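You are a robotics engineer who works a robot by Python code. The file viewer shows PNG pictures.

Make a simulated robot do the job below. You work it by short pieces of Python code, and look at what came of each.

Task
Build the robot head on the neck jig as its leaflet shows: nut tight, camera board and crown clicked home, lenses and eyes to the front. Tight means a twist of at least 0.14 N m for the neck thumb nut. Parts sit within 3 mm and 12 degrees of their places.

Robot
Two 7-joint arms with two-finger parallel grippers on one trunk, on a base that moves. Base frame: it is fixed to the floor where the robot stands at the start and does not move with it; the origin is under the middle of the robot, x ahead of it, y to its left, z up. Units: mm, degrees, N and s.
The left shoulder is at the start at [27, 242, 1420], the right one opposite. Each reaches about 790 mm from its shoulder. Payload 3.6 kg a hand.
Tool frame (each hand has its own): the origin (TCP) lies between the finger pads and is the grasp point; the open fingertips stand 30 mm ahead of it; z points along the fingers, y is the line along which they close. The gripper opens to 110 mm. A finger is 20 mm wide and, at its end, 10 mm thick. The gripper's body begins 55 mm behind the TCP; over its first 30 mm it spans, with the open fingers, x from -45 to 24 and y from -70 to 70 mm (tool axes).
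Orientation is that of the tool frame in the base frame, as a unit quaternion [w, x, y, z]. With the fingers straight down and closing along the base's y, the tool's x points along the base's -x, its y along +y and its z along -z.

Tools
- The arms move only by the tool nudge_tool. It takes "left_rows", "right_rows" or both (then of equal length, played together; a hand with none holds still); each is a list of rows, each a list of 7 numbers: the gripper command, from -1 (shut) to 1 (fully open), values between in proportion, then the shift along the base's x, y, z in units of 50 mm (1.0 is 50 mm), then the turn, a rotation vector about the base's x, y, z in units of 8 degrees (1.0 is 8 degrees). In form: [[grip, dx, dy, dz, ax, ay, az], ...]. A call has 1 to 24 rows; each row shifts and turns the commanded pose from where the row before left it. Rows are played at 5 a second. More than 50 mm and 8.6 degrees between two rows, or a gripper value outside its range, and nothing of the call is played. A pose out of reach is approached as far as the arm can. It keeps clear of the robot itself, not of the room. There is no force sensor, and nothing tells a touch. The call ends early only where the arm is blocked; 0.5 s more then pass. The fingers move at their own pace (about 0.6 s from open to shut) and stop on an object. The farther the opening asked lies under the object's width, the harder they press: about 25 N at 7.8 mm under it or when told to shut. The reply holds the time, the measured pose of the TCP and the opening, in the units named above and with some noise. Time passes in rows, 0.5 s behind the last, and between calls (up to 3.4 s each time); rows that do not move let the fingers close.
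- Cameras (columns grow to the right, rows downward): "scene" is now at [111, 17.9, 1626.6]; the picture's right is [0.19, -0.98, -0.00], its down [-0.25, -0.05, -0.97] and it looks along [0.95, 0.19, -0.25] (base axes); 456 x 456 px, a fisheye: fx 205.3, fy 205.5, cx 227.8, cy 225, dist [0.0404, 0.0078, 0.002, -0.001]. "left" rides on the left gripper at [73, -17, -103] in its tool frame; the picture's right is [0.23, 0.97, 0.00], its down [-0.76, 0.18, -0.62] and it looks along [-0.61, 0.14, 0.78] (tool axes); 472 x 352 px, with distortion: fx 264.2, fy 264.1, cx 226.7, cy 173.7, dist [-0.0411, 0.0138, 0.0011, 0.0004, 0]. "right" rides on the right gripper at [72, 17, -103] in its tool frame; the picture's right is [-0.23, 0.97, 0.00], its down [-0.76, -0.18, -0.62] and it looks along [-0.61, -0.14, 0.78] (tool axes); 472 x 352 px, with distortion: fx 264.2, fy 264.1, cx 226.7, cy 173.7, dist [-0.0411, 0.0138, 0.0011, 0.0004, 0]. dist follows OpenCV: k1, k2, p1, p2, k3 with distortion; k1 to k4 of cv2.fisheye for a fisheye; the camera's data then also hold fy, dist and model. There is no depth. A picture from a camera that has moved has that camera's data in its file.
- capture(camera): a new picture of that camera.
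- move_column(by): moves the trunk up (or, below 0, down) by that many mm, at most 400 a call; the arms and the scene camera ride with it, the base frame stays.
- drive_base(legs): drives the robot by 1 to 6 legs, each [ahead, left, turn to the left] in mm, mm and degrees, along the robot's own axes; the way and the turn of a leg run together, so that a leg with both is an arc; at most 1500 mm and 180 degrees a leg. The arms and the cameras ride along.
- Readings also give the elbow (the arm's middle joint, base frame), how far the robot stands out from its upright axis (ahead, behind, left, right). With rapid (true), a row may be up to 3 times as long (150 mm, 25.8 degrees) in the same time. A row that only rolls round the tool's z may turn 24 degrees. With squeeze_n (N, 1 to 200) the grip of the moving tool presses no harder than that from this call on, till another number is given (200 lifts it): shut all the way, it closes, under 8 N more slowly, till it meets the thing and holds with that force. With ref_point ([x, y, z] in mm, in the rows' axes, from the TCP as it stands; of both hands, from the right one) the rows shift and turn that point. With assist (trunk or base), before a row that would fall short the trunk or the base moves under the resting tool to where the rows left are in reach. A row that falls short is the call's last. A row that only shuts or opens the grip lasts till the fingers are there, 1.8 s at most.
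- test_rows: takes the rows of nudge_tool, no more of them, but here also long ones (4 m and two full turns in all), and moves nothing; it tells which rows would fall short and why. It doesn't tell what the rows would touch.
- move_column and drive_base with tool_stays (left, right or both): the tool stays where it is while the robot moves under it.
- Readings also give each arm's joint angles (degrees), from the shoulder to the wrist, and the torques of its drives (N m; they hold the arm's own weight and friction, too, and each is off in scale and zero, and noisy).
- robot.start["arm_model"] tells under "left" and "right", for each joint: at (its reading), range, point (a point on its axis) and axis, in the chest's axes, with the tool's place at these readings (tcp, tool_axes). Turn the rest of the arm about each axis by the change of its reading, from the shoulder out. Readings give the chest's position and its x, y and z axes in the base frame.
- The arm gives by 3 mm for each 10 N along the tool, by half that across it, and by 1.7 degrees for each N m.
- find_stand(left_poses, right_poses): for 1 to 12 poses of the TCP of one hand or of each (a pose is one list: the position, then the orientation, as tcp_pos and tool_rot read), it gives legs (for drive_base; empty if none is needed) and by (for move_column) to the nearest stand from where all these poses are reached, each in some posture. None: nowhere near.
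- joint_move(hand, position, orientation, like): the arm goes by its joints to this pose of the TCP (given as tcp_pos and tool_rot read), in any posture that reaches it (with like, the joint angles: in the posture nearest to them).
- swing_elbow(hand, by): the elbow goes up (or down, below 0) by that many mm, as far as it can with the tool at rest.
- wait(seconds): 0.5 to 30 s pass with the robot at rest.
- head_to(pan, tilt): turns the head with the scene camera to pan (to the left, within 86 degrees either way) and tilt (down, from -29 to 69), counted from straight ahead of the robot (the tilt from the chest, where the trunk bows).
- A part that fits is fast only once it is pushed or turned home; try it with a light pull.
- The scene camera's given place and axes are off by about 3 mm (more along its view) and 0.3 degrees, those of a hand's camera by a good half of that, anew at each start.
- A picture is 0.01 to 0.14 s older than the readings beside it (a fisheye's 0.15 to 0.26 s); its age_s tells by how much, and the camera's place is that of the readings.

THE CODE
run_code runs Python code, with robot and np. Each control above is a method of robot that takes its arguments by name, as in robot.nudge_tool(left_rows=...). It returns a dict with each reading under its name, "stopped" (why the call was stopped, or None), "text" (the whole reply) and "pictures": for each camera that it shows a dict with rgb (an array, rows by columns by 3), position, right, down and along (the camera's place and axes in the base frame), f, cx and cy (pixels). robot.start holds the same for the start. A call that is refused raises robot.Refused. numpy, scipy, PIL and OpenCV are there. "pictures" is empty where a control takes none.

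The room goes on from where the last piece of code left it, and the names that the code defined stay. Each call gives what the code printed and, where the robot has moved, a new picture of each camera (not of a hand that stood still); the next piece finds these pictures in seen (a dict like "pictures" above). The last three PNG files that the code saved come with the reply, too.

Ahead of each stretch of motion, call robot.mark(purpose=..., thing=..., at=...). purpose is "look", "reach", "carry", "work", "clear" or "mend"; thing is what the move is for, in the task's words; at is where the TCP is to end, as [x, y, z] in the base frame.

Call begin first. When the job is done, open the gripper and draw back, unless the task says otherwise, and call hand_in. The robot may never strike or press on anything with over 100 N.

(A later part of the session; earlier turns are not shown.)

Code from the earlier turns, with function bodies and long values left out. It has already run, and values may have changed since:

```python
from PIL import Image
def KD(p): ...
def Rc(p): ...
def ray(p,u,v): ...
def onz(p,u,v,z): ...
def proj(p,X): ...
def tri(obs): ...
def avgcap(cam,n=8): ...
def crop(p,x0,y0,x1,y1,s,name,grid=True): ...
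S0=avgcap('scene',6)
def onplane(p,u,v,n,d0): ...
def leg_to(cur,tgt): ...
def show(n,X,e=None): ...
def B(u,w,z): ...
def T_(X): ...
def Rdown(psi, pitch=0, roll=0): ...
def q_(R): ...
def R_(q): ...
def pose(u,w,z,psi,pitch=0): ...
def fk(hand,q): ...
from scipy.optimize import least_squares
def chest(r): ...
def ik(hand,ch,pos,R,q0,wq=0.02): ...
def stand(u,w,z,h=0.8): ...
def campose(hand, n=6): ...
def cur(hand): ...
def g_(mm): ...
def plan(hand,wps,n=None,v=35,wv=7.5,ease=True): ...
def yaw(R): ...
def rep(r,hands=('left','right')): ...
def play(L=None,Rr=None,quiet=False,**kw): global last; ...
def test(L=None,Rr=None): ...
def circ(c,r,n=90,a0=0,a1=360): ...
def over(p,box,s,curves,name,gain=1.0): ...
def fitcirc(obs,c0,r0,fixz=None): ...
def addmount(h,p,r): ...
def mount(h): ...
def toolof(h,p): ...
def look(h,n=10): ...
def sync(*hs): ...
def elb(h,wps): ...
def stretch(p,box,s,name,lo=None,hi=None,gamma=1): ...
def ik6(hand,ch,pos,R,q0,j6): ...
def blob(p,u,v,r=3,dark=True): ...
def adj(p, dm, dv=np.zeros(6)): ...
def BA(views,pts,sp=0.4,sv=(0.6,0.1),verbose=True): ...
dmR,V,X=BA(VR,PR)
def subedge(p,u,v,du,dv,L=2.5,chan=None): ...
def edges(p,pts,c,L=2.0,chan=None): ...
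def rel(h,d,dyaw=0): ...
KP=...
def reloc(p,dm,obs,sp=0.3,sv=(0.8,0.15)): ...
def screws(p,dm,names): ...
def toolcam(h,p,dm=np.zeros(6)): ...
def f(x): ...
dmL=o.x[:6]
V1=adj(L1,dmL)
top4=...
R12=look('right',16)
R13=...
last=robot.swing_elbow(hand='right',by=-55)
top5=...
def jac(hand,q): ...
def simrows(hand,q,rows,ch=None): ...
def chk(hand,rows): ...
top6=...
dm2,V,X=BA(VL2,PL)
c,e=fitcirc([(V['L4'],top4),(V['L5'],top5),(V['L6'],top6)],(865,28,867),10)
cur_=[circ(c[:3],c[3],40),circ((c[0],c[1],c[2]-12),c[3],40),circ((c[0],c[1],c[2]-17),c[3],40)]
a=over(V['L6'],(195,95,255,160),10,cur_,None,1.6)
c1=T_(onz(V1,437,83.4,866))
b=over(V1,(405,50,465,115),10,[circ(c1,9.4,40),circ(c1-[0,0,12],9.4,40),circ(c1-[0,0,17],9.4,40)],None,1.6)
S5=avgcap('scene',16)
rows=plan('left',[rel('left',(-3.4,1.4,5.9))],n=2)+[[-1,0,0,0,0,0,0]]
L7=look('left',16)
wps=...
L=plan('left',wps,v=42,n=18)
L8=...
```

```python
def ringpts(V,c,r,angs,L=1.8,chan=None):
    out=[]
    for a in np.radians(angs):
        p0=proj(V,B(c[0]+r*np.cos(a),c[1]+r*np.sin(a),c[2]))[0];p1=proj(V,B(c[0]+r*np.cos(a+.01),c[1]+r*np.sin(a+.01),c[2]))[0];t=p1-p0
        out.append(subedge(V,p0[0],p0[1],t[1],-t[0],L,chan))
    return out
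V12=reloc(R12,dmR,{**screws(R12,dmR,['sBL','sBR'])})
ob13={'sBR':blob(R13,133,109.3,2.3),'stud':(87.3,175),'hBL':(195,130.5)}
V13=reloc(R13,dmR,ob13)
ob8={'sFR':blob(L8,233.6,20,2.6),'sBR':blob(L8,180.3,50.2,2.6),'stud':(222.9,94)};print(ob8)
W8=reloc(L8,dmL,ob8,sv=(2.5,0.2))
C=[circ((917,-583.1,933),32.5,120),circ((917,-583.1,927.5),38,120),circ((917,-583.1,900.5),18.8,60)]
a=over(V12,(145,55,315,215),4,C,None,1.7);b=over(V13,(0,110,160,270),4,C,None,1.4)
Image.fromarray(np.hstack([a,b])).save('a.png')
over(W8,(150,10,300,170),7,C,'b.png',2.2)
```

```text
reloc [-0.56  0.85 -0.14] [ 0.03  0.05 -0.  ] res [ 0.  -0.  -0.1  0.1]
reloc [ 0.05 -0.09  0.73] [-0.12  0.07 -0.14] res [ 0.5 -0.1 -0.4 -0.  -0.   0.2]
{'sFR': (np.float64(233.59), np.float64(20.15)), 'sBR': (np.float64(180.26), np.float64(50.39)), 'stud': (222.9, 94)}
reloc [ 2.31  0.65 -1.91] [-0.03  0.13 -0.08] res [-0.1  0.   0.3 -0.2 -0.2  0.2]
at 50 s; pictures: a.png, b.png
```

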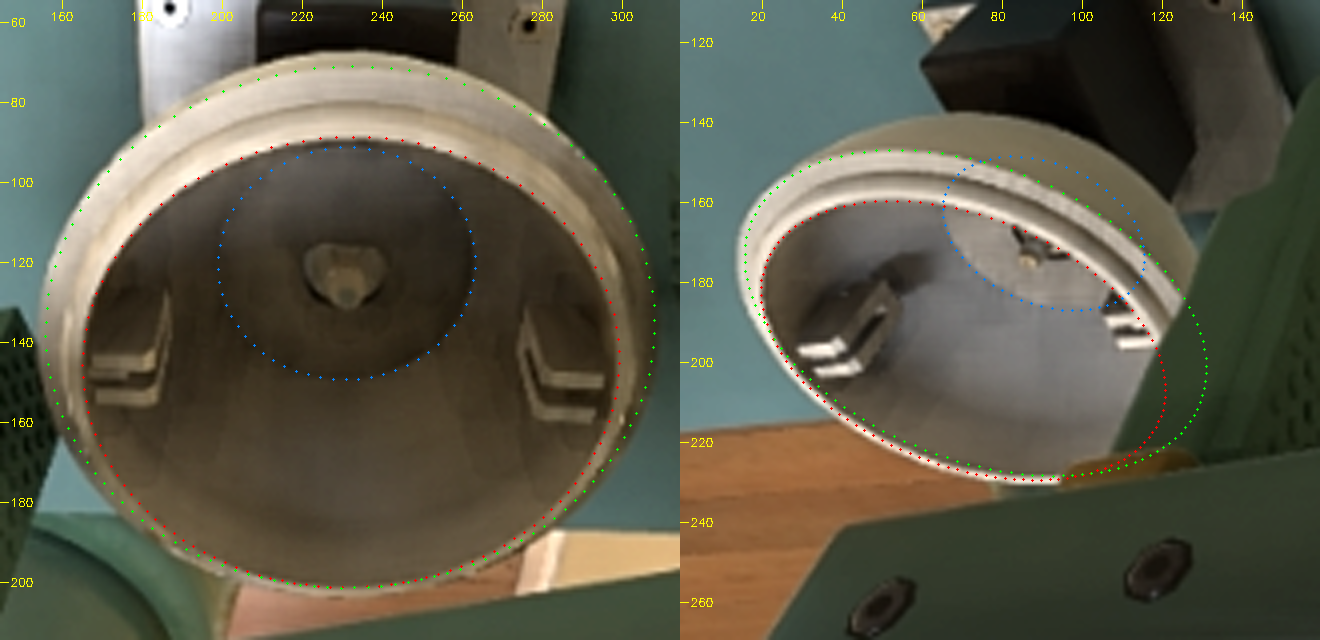

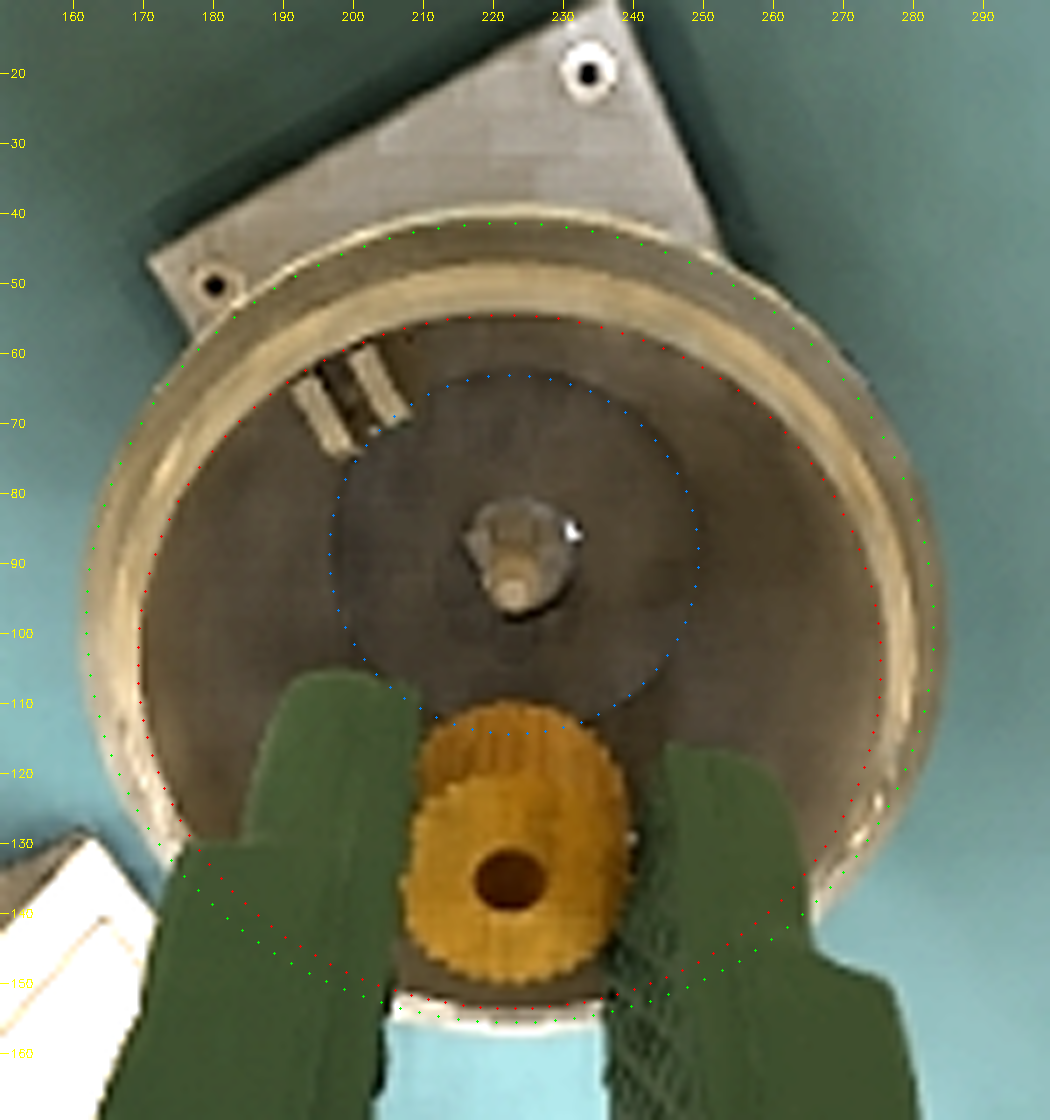

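```python
nuv=blob(L8,222.5,135.2,7.5);print(nuv,blob(L7,222.5,135.2,7.5))
zt=T_(toolof('left',L8)[0])[2]-1.91-19.8
N=T_(onz(W8,*nuv,zt));print(N)
nut_c=Rc(W8).T@(B(*N)-W8['position']);print('nut in tool',toolcam('left',L8,dmL)['position']+Rc(toolcam('left',L8,dmL))@nut_c)
# shell ring refined
l12=ringpts(V12,(917,-583.1,933),32.6,np.arange(-75,76,15));l13=ringpts(V13,(917,-583.1,933),32.6,np.arange(-60,61,15));l8=ringpts(W8,(917,-583.1,933),32.6,np.arange(160,330,15))
print(fitcirc([(V12,l12),(V13,l13),(W8,l8)],(917,-583,933),32.5))
sync('left')
d=np.array([917-N[0],-583.1-N[1],0])
play(plan('left',[rel('left',d+[0,0,-12]),rel('left',d+[0,0,-29])],n=4),None)
L9=look('left',16)
ob=screws(L9,dmL,['sFR','sBR']);print(ob)
W9=reloc(L9,dmL,ob,sv=(2.5,0.2));print(T_(W9['position']+Rc(W9)@nut_c))
over(W9,(135,25,315,190),6,[circ((917,-583.1,933),32.6,120),circ((917,-583.1,900.5),18.8,60),circ((917,-583.1,900.5),6.3,30),circ((917,-583.1,907.9),1.5,10)],'a.png',2.2)
```

```text
(np.float64(222.51), np.float64(135.36)) (np.float64(222.58), np.float64(135.34))
[ 917.58 -580.92  959.98]
nut in tool [ 0.43 -0.53 19.81]
(array([ 916.61, -582.92,  932.45,   32.66]), np.float64(0.1425426024820723))
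t 50.8 stopped None
left uwz [ 915.2 -584.9  951.6] cmd [ 915.1 -583.3  951.7] yaw 50.2 tilt(0.2,0.2) w 17.7 
   q [49.3, -20.0, -75.8, 61.5, 77.7, -113.6, 162.0] tq [11.36, -9.13, 2.7, 3.03, 0.1, 0.07, -0.02] elb [ 818. -312. 1151.]
left tool by cam [ 916.59 -583.68  952.41] yaw 50.02 tilt(0.16,0.10)
{'sFR': (np.float64(236.18), np.float64(32.1)), 'sBR': (np.float64(176.78), np.float64(65.18))}
reloc [ 0.35  0.   -3.26] [ 0.01  0.02 -0.04] res [-0.1  0.1  0.1 -0.1]
[ 917.28 -584.16  929.45]
at 51 s; pictures: scene, left, a.png
```

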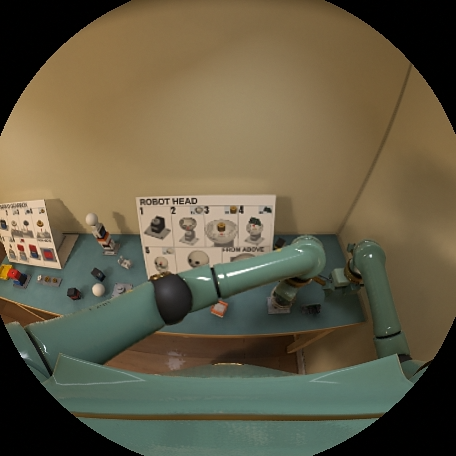

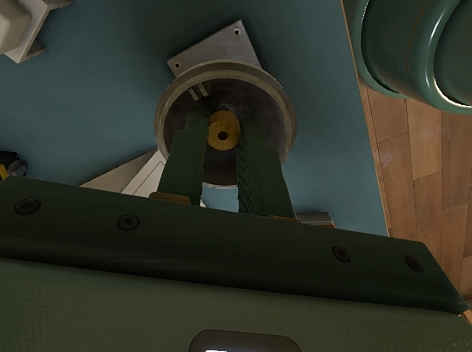

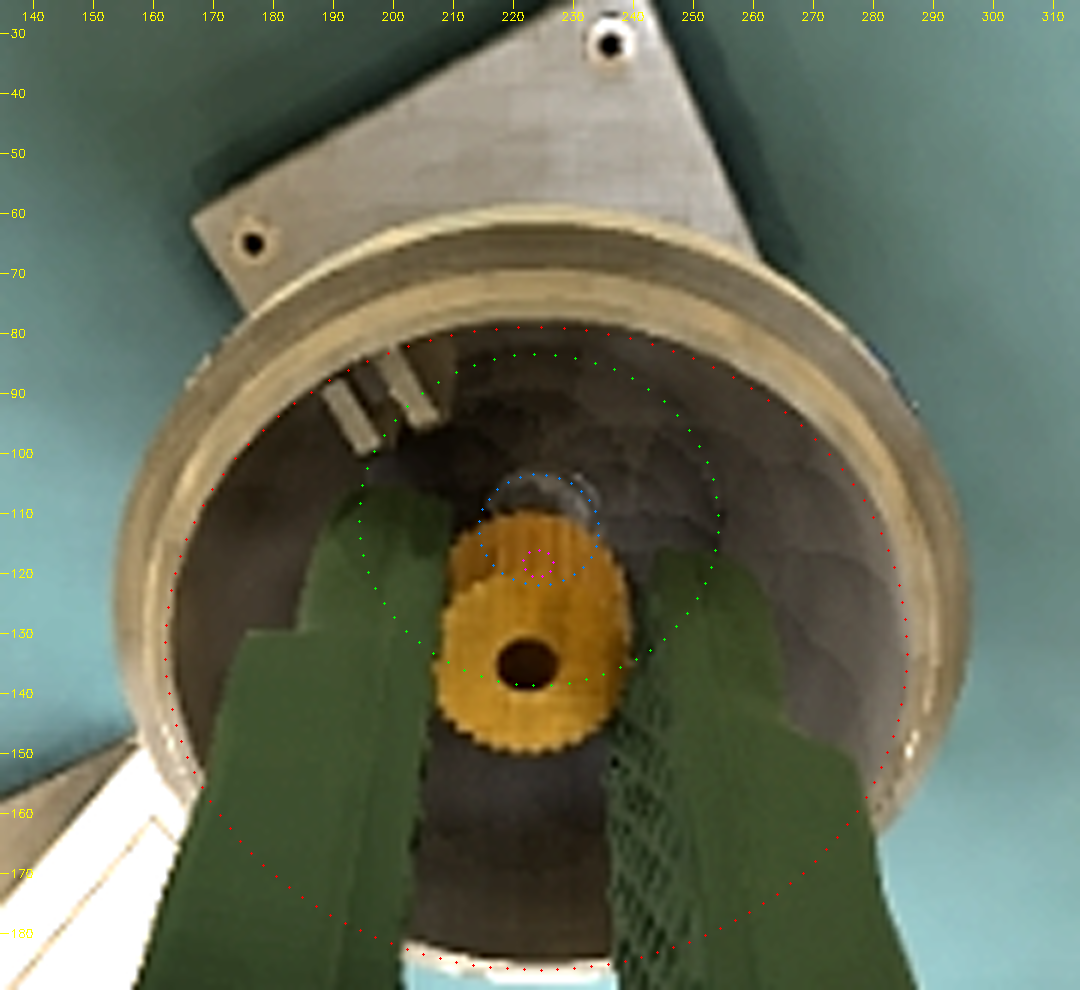

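```python
LIP=(916.75,-583.0,932.45);LR=32.66
def reloc2(p,dm,obs,angs,sv=(2.5,0.2),init=None,quiet=False):
    x=np.zeros(6)+1e-6 if init is None else init
    for it in range(2):
        q=adj(p,dm,x);pts=ringpts(q,LIP,LR,angs,2.2 if it==0 else 1.5)
        def f(dv):
            q=adj(p,dm,dv);o=[dv[:3]/sv[0],dv[3:]/sv[1]]+[(proj(q,B(*KP[n]))[0]-uv)/.3 for n,uv in obs.items()]
            rr=[]
            for u,v in pts:
                X=T_(onz(q,u,v,LIP[2]));rr.append((np.hypot(X[0]-LIP[0],X[1]-LIP[1])-LR)/0.3)
            return np.concatenate(o+[rr])
        o=least_squares(f,x,loss='soft_l1');x=o.x
    if not quiet: print('reloc',T_(x[:3]),x[3:],'res',(o.fun[6:]*.3).round(1))
    q=adj(p,dm,x);q['dv']=x;return q
off=np.r_[B(1,0.3,-2.5),0,0,0]+1e-6
W8=reloc2(L8,dmL,ob8,np.arange(140,350,15),init=off);print(T_(W8['position']+Rc(W8)@nut_c))
W9=reloc2(L9,dmL,ob,np.arange(130,360,15),init=off);N=T_(W9['position']+Rc(W9)@nut_c);print(N)
```

```text
reloc [ 2.55  0.75 -3.06] [-0.02  0.17 -0.08] res [ 0.  -0.   0.2 -0.1 -0.   0.5  0.5  0.1  0.  -0.2 -0.1  0.   0.  -0.   0.1 -0.2  0.1 -0.   0.  -0. ]
[ 917.81 -580.81  958.82]
reloc [ 0.8   0.27 -3.82] [-0.15  0.13 -0.08] res [ 0.1 -0.   0.1 -0.1  0.5  0.4 -0.2 -0.5 -0.   0.   0.   0.1  0.2  0.2  0.1  0.  -0.2  0.  -0.3  0. ]
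[ 917.65 -583.94  928.9 ]
at 51 s; pictures: none, as the robot has not moved
```

```python
robot.mark(purpose='work',thing='neck thumb nut onto the stud',at=B(*rel('left',(-.5,.9,-7))[0]).tolist())
play(plan('left',[rel('left',(-.5,.9,-1)),rel('left',(-.5,.9,-7))],n=4),None)
L10=look('left',16)
W10=reloc2(L10,dmL,screws(L10,dmL,['sFR','sBR']),np.arange(130,360,15),init=off);N=T_(W10['position']+Rc(W10)@nut_c);print(N,blob(L10,222.5,135.2,7.5))
stretch(L10,(180,85,280,165),10,'a.png',gamma=.8)
```

```text
t 51.9 stopped None
left uwz [ 914.7 -584.7  945.3] cmd [ 914.6 -582.4  944.7] yaw 50.0 tilt(0.0,-0.1) w 17.7 
   q [50.0, -19.5, -77.7, 61.1, 78.3, -111.1, 161.4] tq [11.28, -6.96, 2.52, 2.55, -0.28, -0.24, -0.01] elb [ 823. -307. 1149.]
left tool by cam [ 914.81 -582.33  945.02] yaw 50.06 tilt(-0.05,-0.08)
reloc [ 1.57 -0.47 -3.44] [-0.15 -0.04 -0.03] res [-0.   0.1 -0.1 -0.1  0.2  0.  -0.7 -0.6  0.1  0.2  0.2  0.1  0.1  0.1 -0.1 -0.1 -0.2  0.3 -0.1  0.8]
[ 916.67 -583.16  921.86] (np.float64(222.86), np.float64(135.34))
at 52 s; pictures: scene, left, a.png
```

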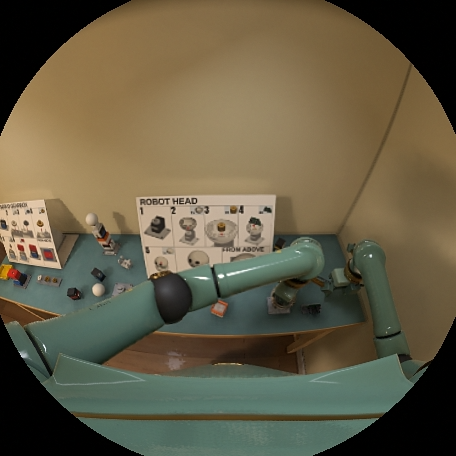

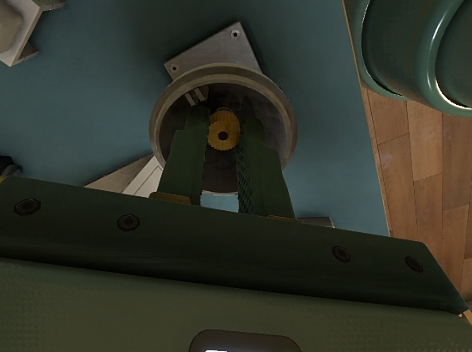

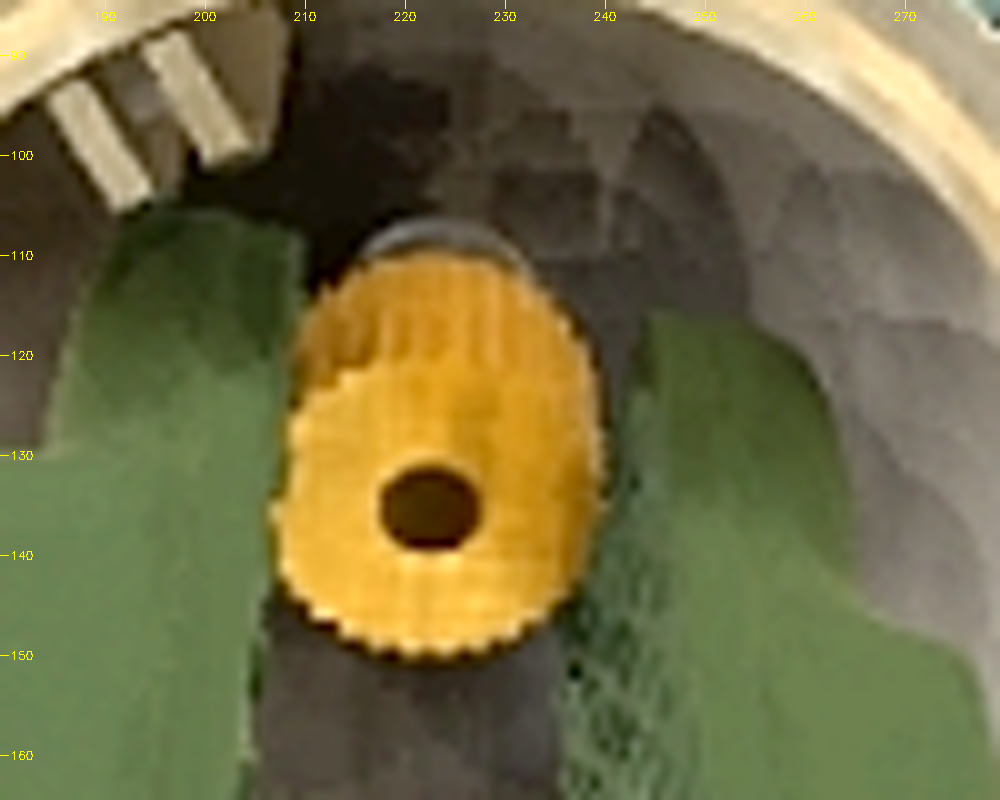

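```python
def nutlook(hide=False):
    p=look('left',12);q=adj(p,dmL,off)
    names=[n for n in ('sFR','sBR','sFL','sBL')]
    ob={}
    for n in names:
        u,v=proj(q,B(*KP[n]))[0]
        d=B(*KP[n])-q['position'];Xl=T_(q['position']+d*(927-q['position'][2])/d[2])
        if 6<v<100 and np.hypot(Xl[0]-917,Xl[1]+583)>41: ob[n]=blob(p,u,v,2.6)
    y=yaw(toolof('left',p)[1])+13+180
    W_=reloc2(p,dmL,ob,np.arange(y-105,y+106,15),init=off,quiet=True);N=T_(W_['position']+Rc(W_)@nut_c)
    uv=blob(p,222.6,135.2,7.5);print(list(ob),'held point',N,'nut px',uv,'nut on axis z',[ (z,T_(onz(W_,*uv,z))[:2].round(1)) for z in (round(N[2],1),)])
    return p,W_
play(plan('left',[rel('left',(0,0,-2.5))],n=2),None)
L11,W11=nutlook()
```

```text
t 52.6 stopped None
left uwz [ 915.2 -584.2  942. ] cmd [ 914.6 -582.4  942.2] yaw 50.1 tilt(-0.0,0.1) w 17.7 
   q [49.8, -19.9, -77.8, 59.9, 77.7, -110.4, 160.7] tq [12.03, -8.01, 2.99, 2.25, -0.51, -0.14, -0.05] elb [ 821. -314. 1153.]
left tool by cam [ 914.78 -585.09  941.76] yaw 50.12 tilt(0.02,0.08)
['sFR', 'sBR'] held point [ 916.56 -584.07  919.57] nut px (np.float64(222.85), np.float64(134.65)) nut on axis z [(np.float64(919.6), array([ 916.2, -584.4]))]
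at 53 s; pictures: scene, left
```

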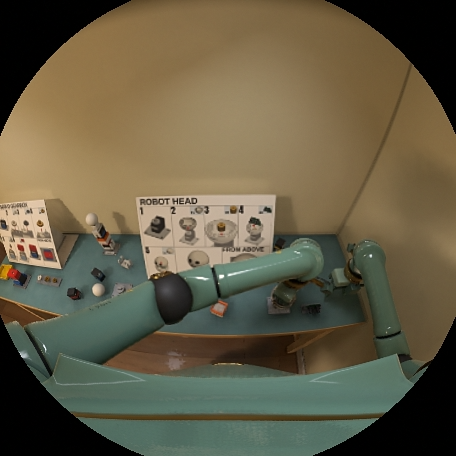

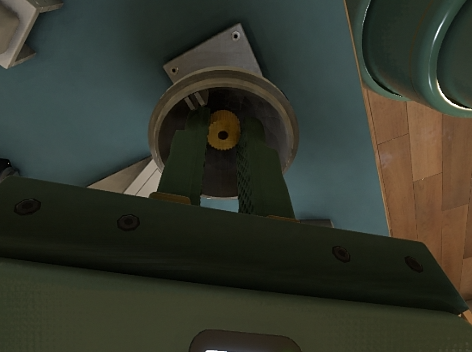

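```python
stretch(R12,(160,118,200,162),14,'a.png',gamma=.8);stretch(R12,(265,122,305,166),14,'b.png',gamma=.8)
Image.fromarray(np.hstack([np.array(Image.open('a.png')),np.array(Image.open('b.png'))])).save('a.png')
Image.fromarray(np.hstack([stretch(R13,(22,172,62,212),14,None),stretch(R13,(92,172,132,212),14,None)])).save('b.png')
stretch(L8,(185,52,215,82),20,'c.png')
def wrench(hand,r0,r1):
    _,_,J=jac(hand,np.array(r1[hand+'_joint angles'],float));J=J.copy();J[:3]*=180/np.pi/1000;J[3:]*=180/np.pi/200
    return J
J=wrench('left',last,last);dt=np.array(last['left_joint torques'])-np.array([11.36,-9.13,2.7,3.03,0.1,0.07,-0.02]);sg=np.array([.6,.9,.4,.5,.12,.15,.04])
F=np.linalg.lstsq((J[:3].T)/sg[:,None],dt/sg,rcond=None)[0];print('force by hand',T_(chest(last)[1]@F))
```

```text
force by hand [ 3.25  0.02 -1.33]
at 53 s; pictures: a.png, b.png, c.png
```

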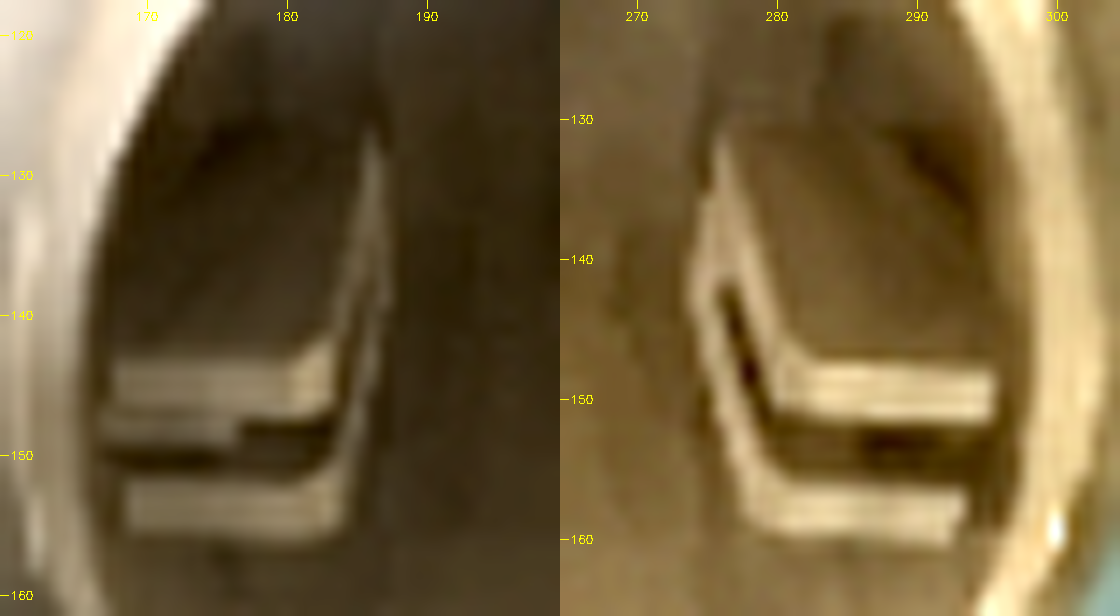

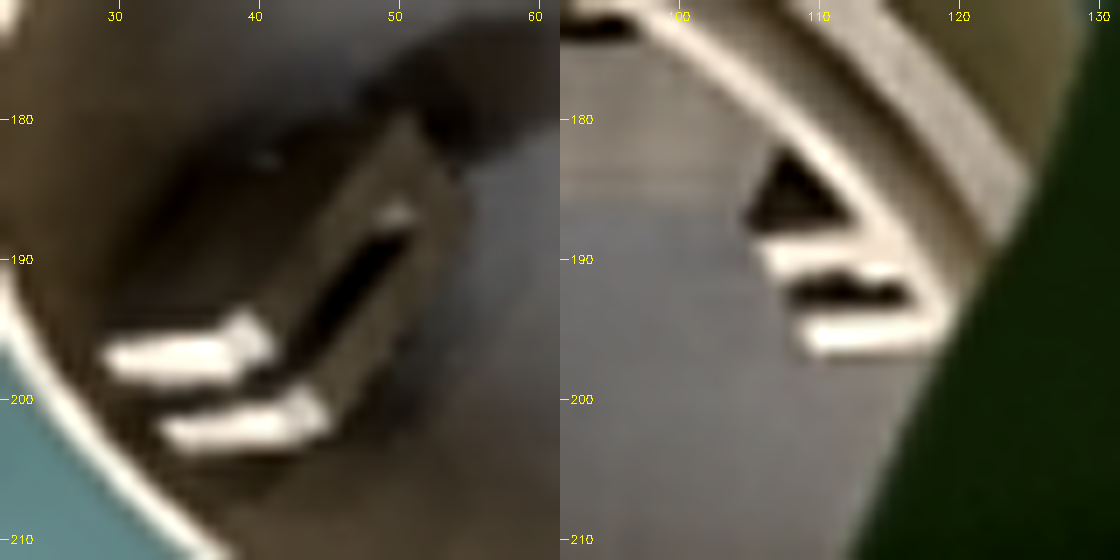

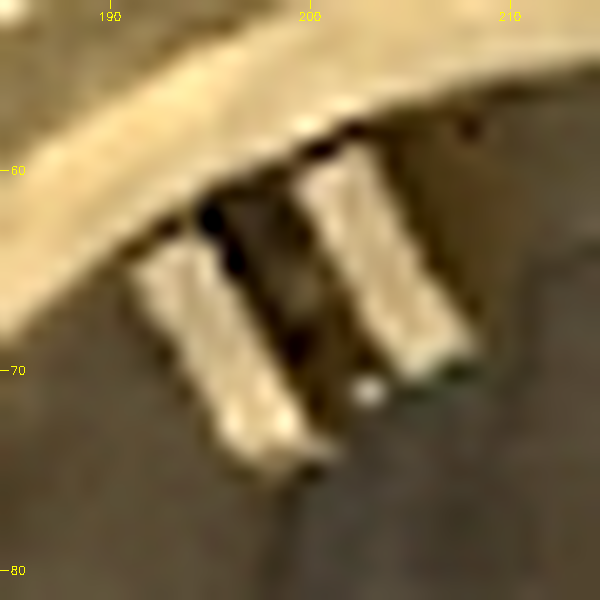

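```python
for n,o in [('L back rib inner/slot side',[(V12,183.3,146.7),(V13,41.2,197)]),('L front rib inner front',[(V12,184,155),(V13,45.3,201.7)]),('L back rib outer back',[(V12,167.7,143.3),(V13,28.8,196.3)]),
 ('L slot floor inner',[(V12,185.8,137.5),(V13,50.3,187.6)]),
 ('R back rib inner slot side',[(V12,279.7,150.8),(V13,107,191.3),(W8,200.3,73.3)]),('R front rib inner front',[(V12,278,158.6),(V13,109.6,196.7),(W8,208.2,69)]),('R front rib slot side',[(V12,278.5,155.3),(V13,108.3,194.3),(W8,204.7,70.7)])]:
    X,e=tri(o);print(n,T_(X)-[916.75,-583,0],e)
for uv in [(176.5,148.5),(286,153),(170,147),(170,151.7),(290,151.7),(290,156)]: print(uv,T_(onz(V12,*uv,930.5))-[916.75,-583,0])
```

```text
L back rib inner/slot side [  1.15  24.1  929.56] [array([-0.1, -0.4]), array([0.1, 0.3])]
L front rib inner front [ -3.82  24.03 929.38] [array([-0.1, -0.6]), array([0.1, 0.4])]
L back rib outer back [  3.52  31.45 930.49] [array([-0.1, -0.6]), array([0.2, 0.4])]
L slot floor inner [ -0.28  24.28 918.27] [array([-0.1, -0.4]), array([0.1, 0.3])]
R back rib inner slot side [  1.26 -24.55 930.02] [array([ 1.3, -0.3]), array([-0.3, -0.2]), array([1. , 0.4])]
R front rib inner front [ -3.76 -24.46 929.92] [array([1.1, 0. ]), array([ 0.1, -0.4]), array([0.8, 0.8])]
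R front rib slot side [ -1.58 -24.45 929.91] [array([ 1.3, -0.2]), array([ 0.1, -0.3]), array([1. , 0.8])]
(176.5, 148.5) [  0.32  27.34 930.5 ]
(286, 153) [  0.23 -27.2  930.5 ]
(170, 147) [  1.06  30.49 930.5 ]
(170, 151.7) [ -1.73  30.72 930.5 ]
(290, 151.7) [  1.1  -29.05 930.5 ]
(290, 156) [ -1.48 -29.57 930.5 ]
at 53 s; pictures: none, as the robot has not moved
```

```python
def roll(deg,g=-1,step=16):
    n=int(np.ceil(abs(deg)/step));return [[g,0,0,0,0,0,deg/n/8] for i in range(n)]
robot.mark(purpose='work',thing='neck thumb nut: screw it down',at=list(last['left_tcp_pos']))
rows=plan('left',[rel('left',(.3,.7,-.8),-8)],n=1)+roll(-132)
play(rows,None,squeeze_n=16)
L12,W12=nutlook();print(last['text'].split('\n')[11:13])
stretch(L12,(135,25,315,190),6,'a.png',gamma=.8)
```

```text
t 55.2 stopped None
left uwz [ 915.8 -583.2  941.5] cmd [ 914.9 -581.7  941.4] yaw -89.5 tilt(-0.1,0.1) w 17.5 
   q [54.6, -19.0, -84.5, 60.1, 83.4, -105.6, 22.0] tq [13.26, -8.79, 3.83, 2.58, -0.31, 0.31, 0.02] elb [ 833. -307. 1163.]
left tool by cam [ 915.54 -582.35  940.39] yaw -89.61 tilt(-0.14,0.17)
['sFL', 'sBL'] held point [ 916.76 -582.62  919.17] nut px (np.float64(222.46), np.float64(133.95)) nut on axis z [(np.float64(919.2), array([ 916.5, -581.8]))]
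['right_joint torques: [6.98, 4.39, 1.79, 5.34, -0.2, -0.05, -0.41]', 'right_elbow: [880.6, -515.6, 1054.4]']
at 55 s; pictures: scene, left, a.png
```

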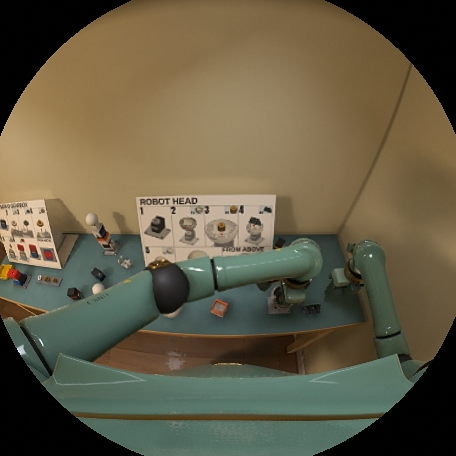

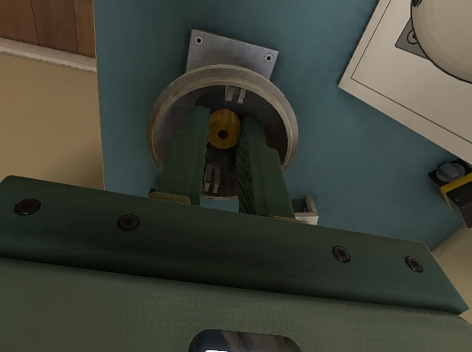

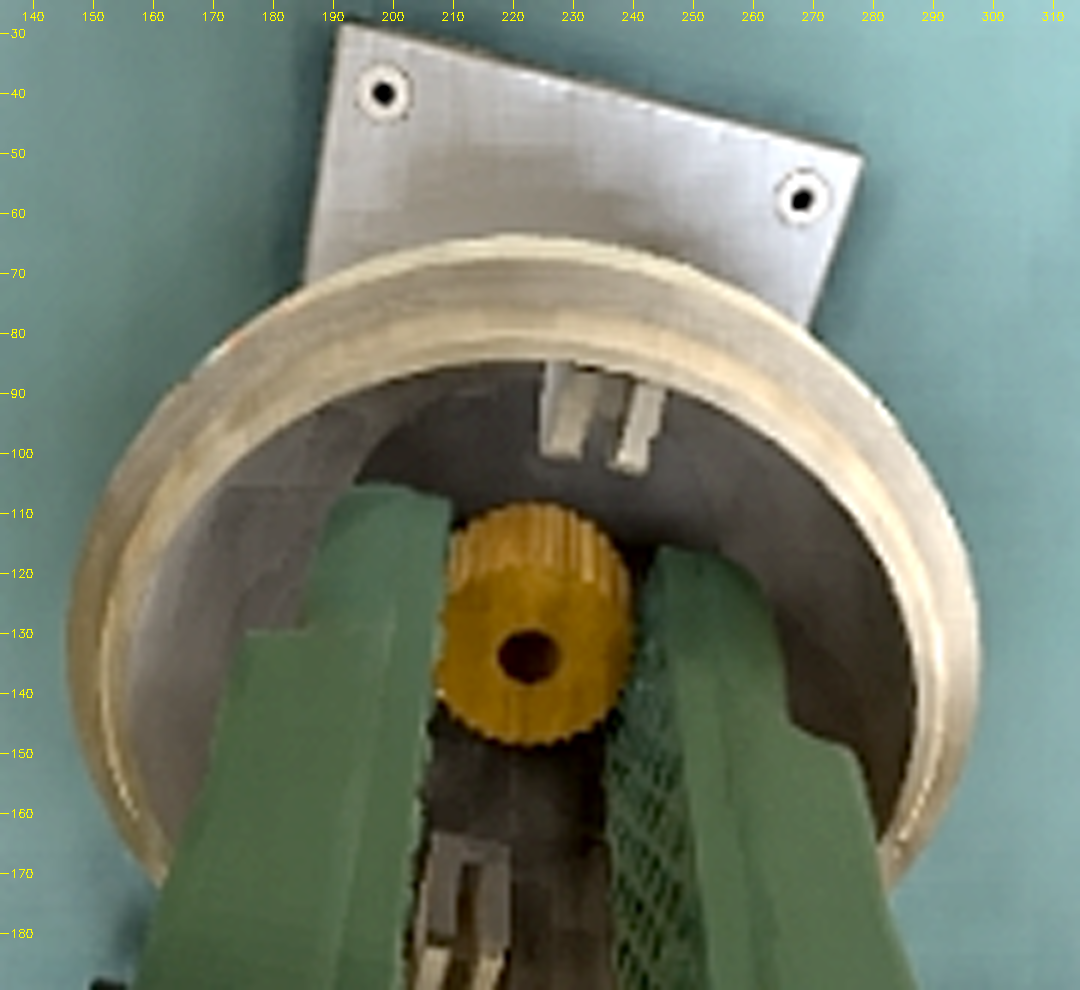

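```python
def tq7(n=6):
    global last
    a=[]
    for i in range(n): last=robot.wait(seconds=0.5);a.append(last['left_joint torques'][6])
    print('tq7',a,round(np.mean(a),3))
def nutz(p,W_):
    uv=blob(p,222.6,134,7.5);d=T_(ray(W_,*uv));o=T_(W_['position']);t=((np.array([917,-583.1])-o[:2])@d[:2])/(d[:2]@d[:2]);print('nut top on axis',(o+t*d).round(2),uv)
for p,W_ in ((L10,W10),(L11,W11),(L12,W12)): nutz(p,W_)
rows=plan('left',[rel('left',(0,0,-.5),-8)],n=1)+roll(-172)
play(rows,None)
L13,W13=nutlook();nutz(L13,W13)
stretch(L13,(135,25,315,190),6,'a.png',gamma=.8)
```

```text
nut top on axis [ 916.6  -582.88  921.46] (np.float64(222.86), np.float64(135.34))
nut top on axis [ 916.91 -583.05  916.98] (np.float64(222.85), np.float64(134.65))
nut top on axis [ 916.82 -583.14  916.76] (np.float64(222.46), np.float64(133.95))
t 57.9 stopped None
left uwz [ 916.2 -584.   941.2] cmd [ 914.9 -581.7  940.9] yaw 90.1 tilt(-0.2,-0.1) w 17.5 
   q [57.7, -18.8, -88.9, 60.1, 86.7, -101.6, -158.2] tq [12.2, -5.96, 3.88, 2.16, -0.32, -0.38, 0.01] elb [ 842. -306. 1175.]
left tool by cam [ 915.86 -583.08  940.56] yaw 90.14 tilt(-0.09,-0.13)
['sFR', 'sBR'] held point [ 917.47 -583.03  917.49] nut px (np.float64(223.09), np.float64(133.87)) nut on axis z [(np.float64(917.5), array([ 917.4, -584. ]))]
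nut top on axis [ 917.16 -583.07  915.82] (np.float64(223.09), np.float64(133.87))
at 58 s; pictures: scene, left, a.png
```

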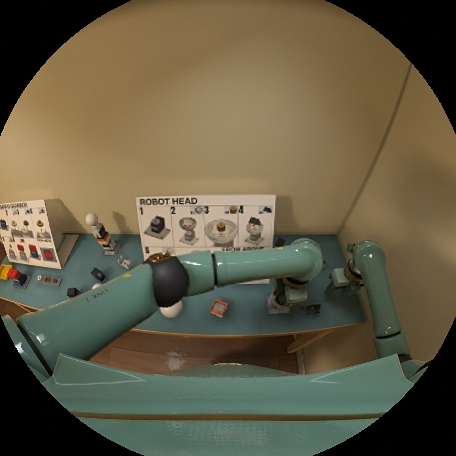

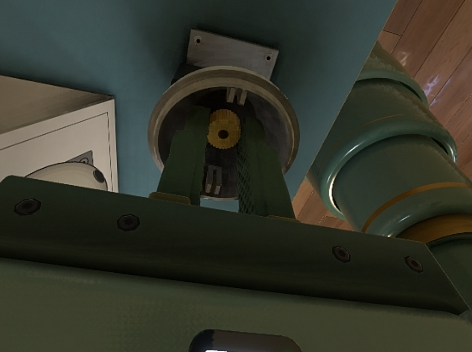

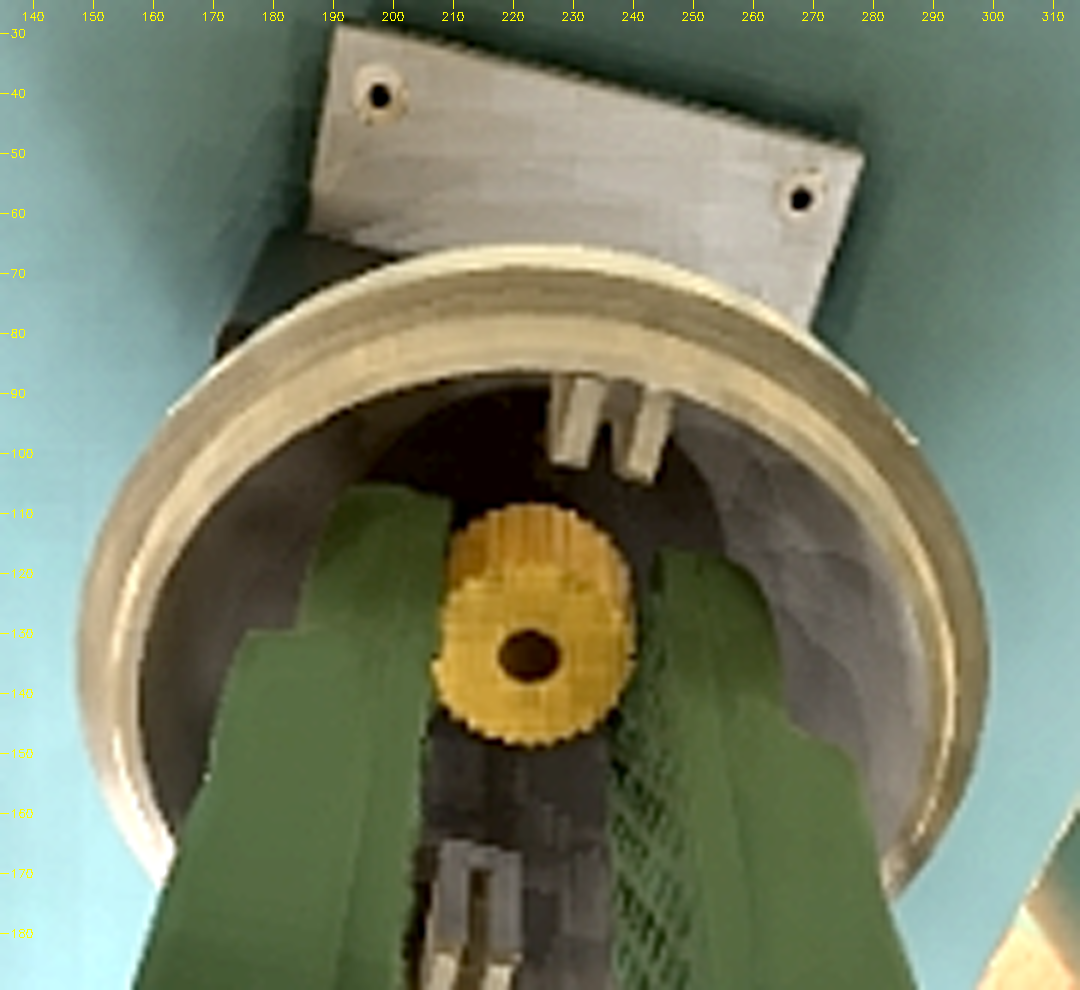

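```python
def windback(total,dz=0,dxy=(0,0)):
    go=g_(24.5);d=B(dxy[0],dxy[1],0)/50
    rows=[[go,0,0,0,0,0,0]]+[[go,0,0,12.5/50,0,0,1]]*2+roll(total-32,go,24)+[[go,d[0],d[1],-13/50,0,0,1],[go,0,0,(-12+dz)/50,0,0,1]]
    return [list(x) for x in rows]
robot.mark(purpose='work',thing='neck thumb nut: take a new grip for the next stroke',at=list(last['left_tcp_pos']))
rows=windback(320)
if test(rows):
    play(rows,None)
    L14,W14=nutlook();nutz(L14,W14)
    stretch(L14,(135,25,315,190),6,'a.png',gamma=.8)
```

```text
test: every row is in reach
t 62.1 stopped None
left uwz [ 914.8 -586.   941.5] cmd [ 914.9 -581.7  940.9] yaw 50.2 tilt(-0.0,0.6) w 24.9 
   q [59.0, -19.5, -90.7, 59.4, 88.3, -100.9, 162.3] tq [12.29, -6.77, 3.59, 1.65, -0.09, 0.09, -0.05] elb [ 843. -310. 1180.]
left tool by cam [ 914.4  -583.71  941.11] yaw 50.26 tilt(0.03,0.56)
['sFR', 'sBR'] held point [ 915.79 -583.69  918.73] nut px (np.float64(224.09), np.float64(134.25)) nut on axis z [(np.float64(918.7), array([ 914.7, -583.9]))]
nut top on axis [ 915.61 -582.32  915.61] (np.float64(224.09), np.float64(134.25))
at 62 s; pictures: scene, left, a.png
```

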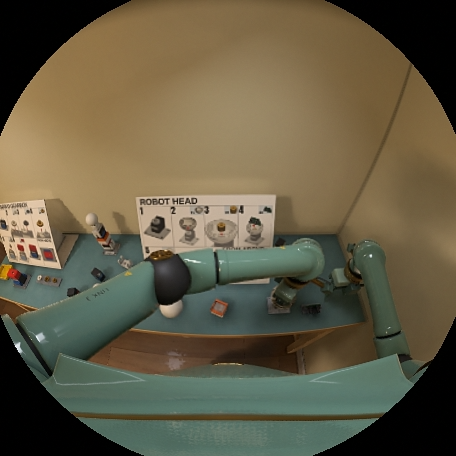

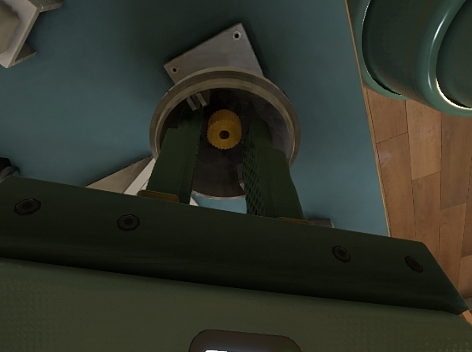

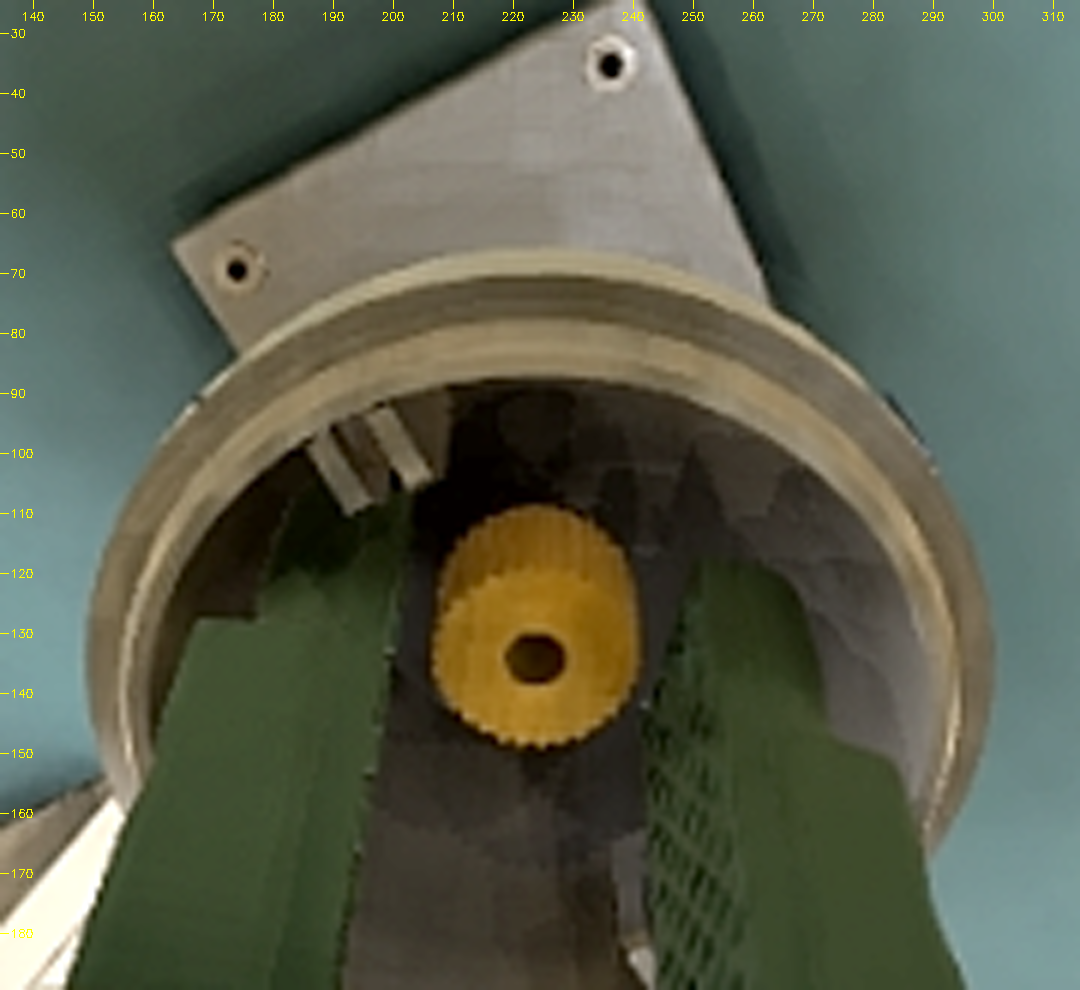

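```python
for p in (L11,L14):
    ob=screws(p,dmL,['sFR','sBR']);print(ob)
    W_=reloc2(p,dmL,ob,np.arange(138,350,15),init=off);nutz(p,W_)
    q=reloc(p,dmL,ob,sv=(2.5,.15));nutz(p,q)
a=over(W14,(135,25,315,190),5,[circ(LIP,LR,120),circ((LIP[0],LIP[1],927.5),38.5,120),circ((917,-583.1,916),9.5,30)],None,2)
b=over(W11,(135,25,315,190),5,[circ(LIP,LR,120),circ((LIP[0],LIP[1],927.5),38.5,120),circ((917,-583.1,917),9.5,30)],None,2)
Image.fromarray(np.hstack([a,b])).save('a.png')
```

```text
{'sFR': (np.float64(235.22), np.float64(35.96)), 'sBR': (np.float64(173.21), np.float64(70.01))}
reloc [ 1.61  1.36 -2.46] [-0.09  0.15 -0.06] res [-0.1  0.   0.3 -0.1  0.7  0.1 -0.3 -0.5  0.1  0.1  0.1  0.1  0.1 -0.1  0.   0.1 -0.1 -0.1 -0.1]
nut top on axis [ 916.92 -583.06  916.97] (np.float64(222.85), np.float64(134.65))
reloc [ 1.3   1.39 -2.9 ] [ 0.01  0.01 -0.01] res [-0.1  0.1  0.1 -0.1]
nut top on axis [ 916.72 -582.95  916.41] (np.float64(222.85), np.float64(134.65))
{'sFR': (np.float64(232.09), np.float64(35.72)), 'sBR': (np.float64(174.05), np.float64(69.61))}
reloc [ 0.77 -0.01 -1.63] [-0.12  0.01 -0.12] res [ 1.2 -0.  -2.4 -0.   0.1  0.1  0.  -0.1 -0.2  0.2  0.6  0.1 -0.2 -0.6  0.4  0.1  0.2 -0.3  0.1]
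nut top on axis [ 915.23 -582.18  916.12] (np.float64(224.09), np.float64(134.25))
reloc [-0.2  -1.75  5.86] [-0.03  0.03 -0.26] res [ 0.6  0.6 -0.6 -0.6]
nut top on axis [ 915.16 -582.14  920.31] (np.float64(224.09), np.float64(134.25))
at 62 s; pictures: a.png
```

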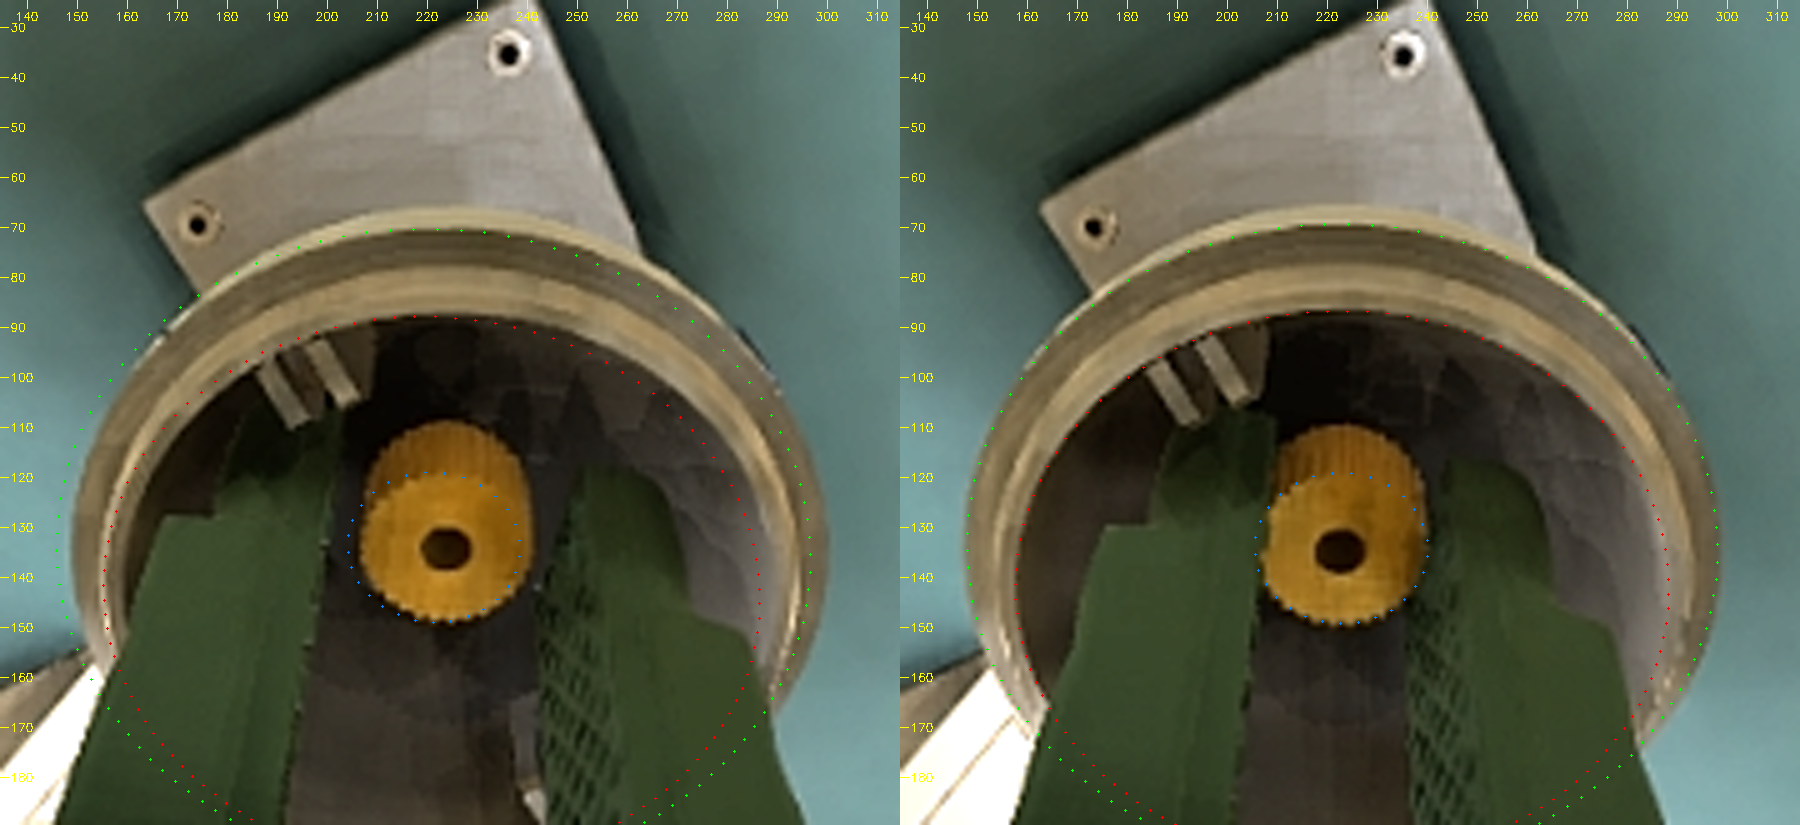

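```python
from scipy.ndimage import gaussian_filter
def findscrew(p,u,v,R=5):
    g=p['rgb'].astype(float).mean(2);d=gaussian_filter(g,1.0)-gaussian_filter(g,2.5)
    u0,v0=int(round(u)),int(round(v));y0=max(v0-R,0);x0=max(u0-R,0);w=d[y0:v0+R+1,x0:u0+R+1];j,i=np.unravel_index(np.argmin(w),w.shape)
    return blob(p,x0+i,y0+j,2.6)
def screws(p,dm,names,dv=np.zeros(6)):
    q=adj(p,dm,dv);return {n:findscrew(p,*proj(q,B(*KP[n]))[0]) for n in names}
def nutlook():
    p=look('left',12);q=adj(p,dmL,off);names=[]
    for n in ('sFR','sBR','sFL','sBL'):
        u,v=proj(q,B(*KP[n]))[0];d=B(*KP[n])-q['position'];Xl=T_(q['position']+d*(927-q['position'][2])/d[2])
        if 6<v<100 and np.hypot(Xl[0]-917,Xl[1]+583)>41: names.append(n)
    ob=screws(p,dmL,names,off);q=reloc(p,dmL,ob,sv=(2.5,.15)) if len(ob)>1 else q
    c=Rc(p);x0=np.r_[q['position']-adj(p,dmL)['position'],0,0,0]+1e-6
    y=yaw(toolof('left',p)[1])+13+180
    W_=reloc2(p,dmL,ob,np.arange(y-105,y+106,15),init=x0,quiet=True);print(names,'held point',T_(W_['position']+Rc(W_)@nut_c));nutz(p,W_)
    return p,W_
robot.mark(purpose='work',thing='neck thumb nut: screw it down',at=list(last['left_tcp_pos']))
play([[-1,0,0,0,0,0,0]]+plan('left',[rel('left',(0,0.5,-.5),-8)],n=1)[:0]+[[-1,*(B(0,.5,-.5)/50),0,0,-1]]+roll(-132),None)
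L15,W15=nutlook()
stretch(L15,(135,25,315,190),5,'a.png',gamma=.8)
```

```text
t 65.1 stopped None
left uwz [ 916.9 -582.4  941.4] cmd [ 914.9 -581.2  940.4] yaw -89.6 tilt(-0.1,-0.1) w 17.5 
   q [59.3, -18.7, -91.2, 60.2, 88.7, -100.0, 22.3] tq [12.55, -6.8, 3.97, 1.58, -0.55, -0.01, 0.01] elb [ 849. -302. 1183.]
left tool by cam [ 915.76 -583.09  942.  ] yaw -89.52 tilt(-0.14,-0.05)
reloc [ 1.21  0.77 -3.11] [ 0.   -0.01 -0.02] res [ 0.1 -0.  -0.1  0. ]
['sFL', 'sBL'] held point [ 916.96 -582.63  918.84]
nut top on axis [ 916.95 -583.11  916.22] (np.float64(222.38), np.float64(133.68))
at 65 s; pictures: scene, left, a.png
```

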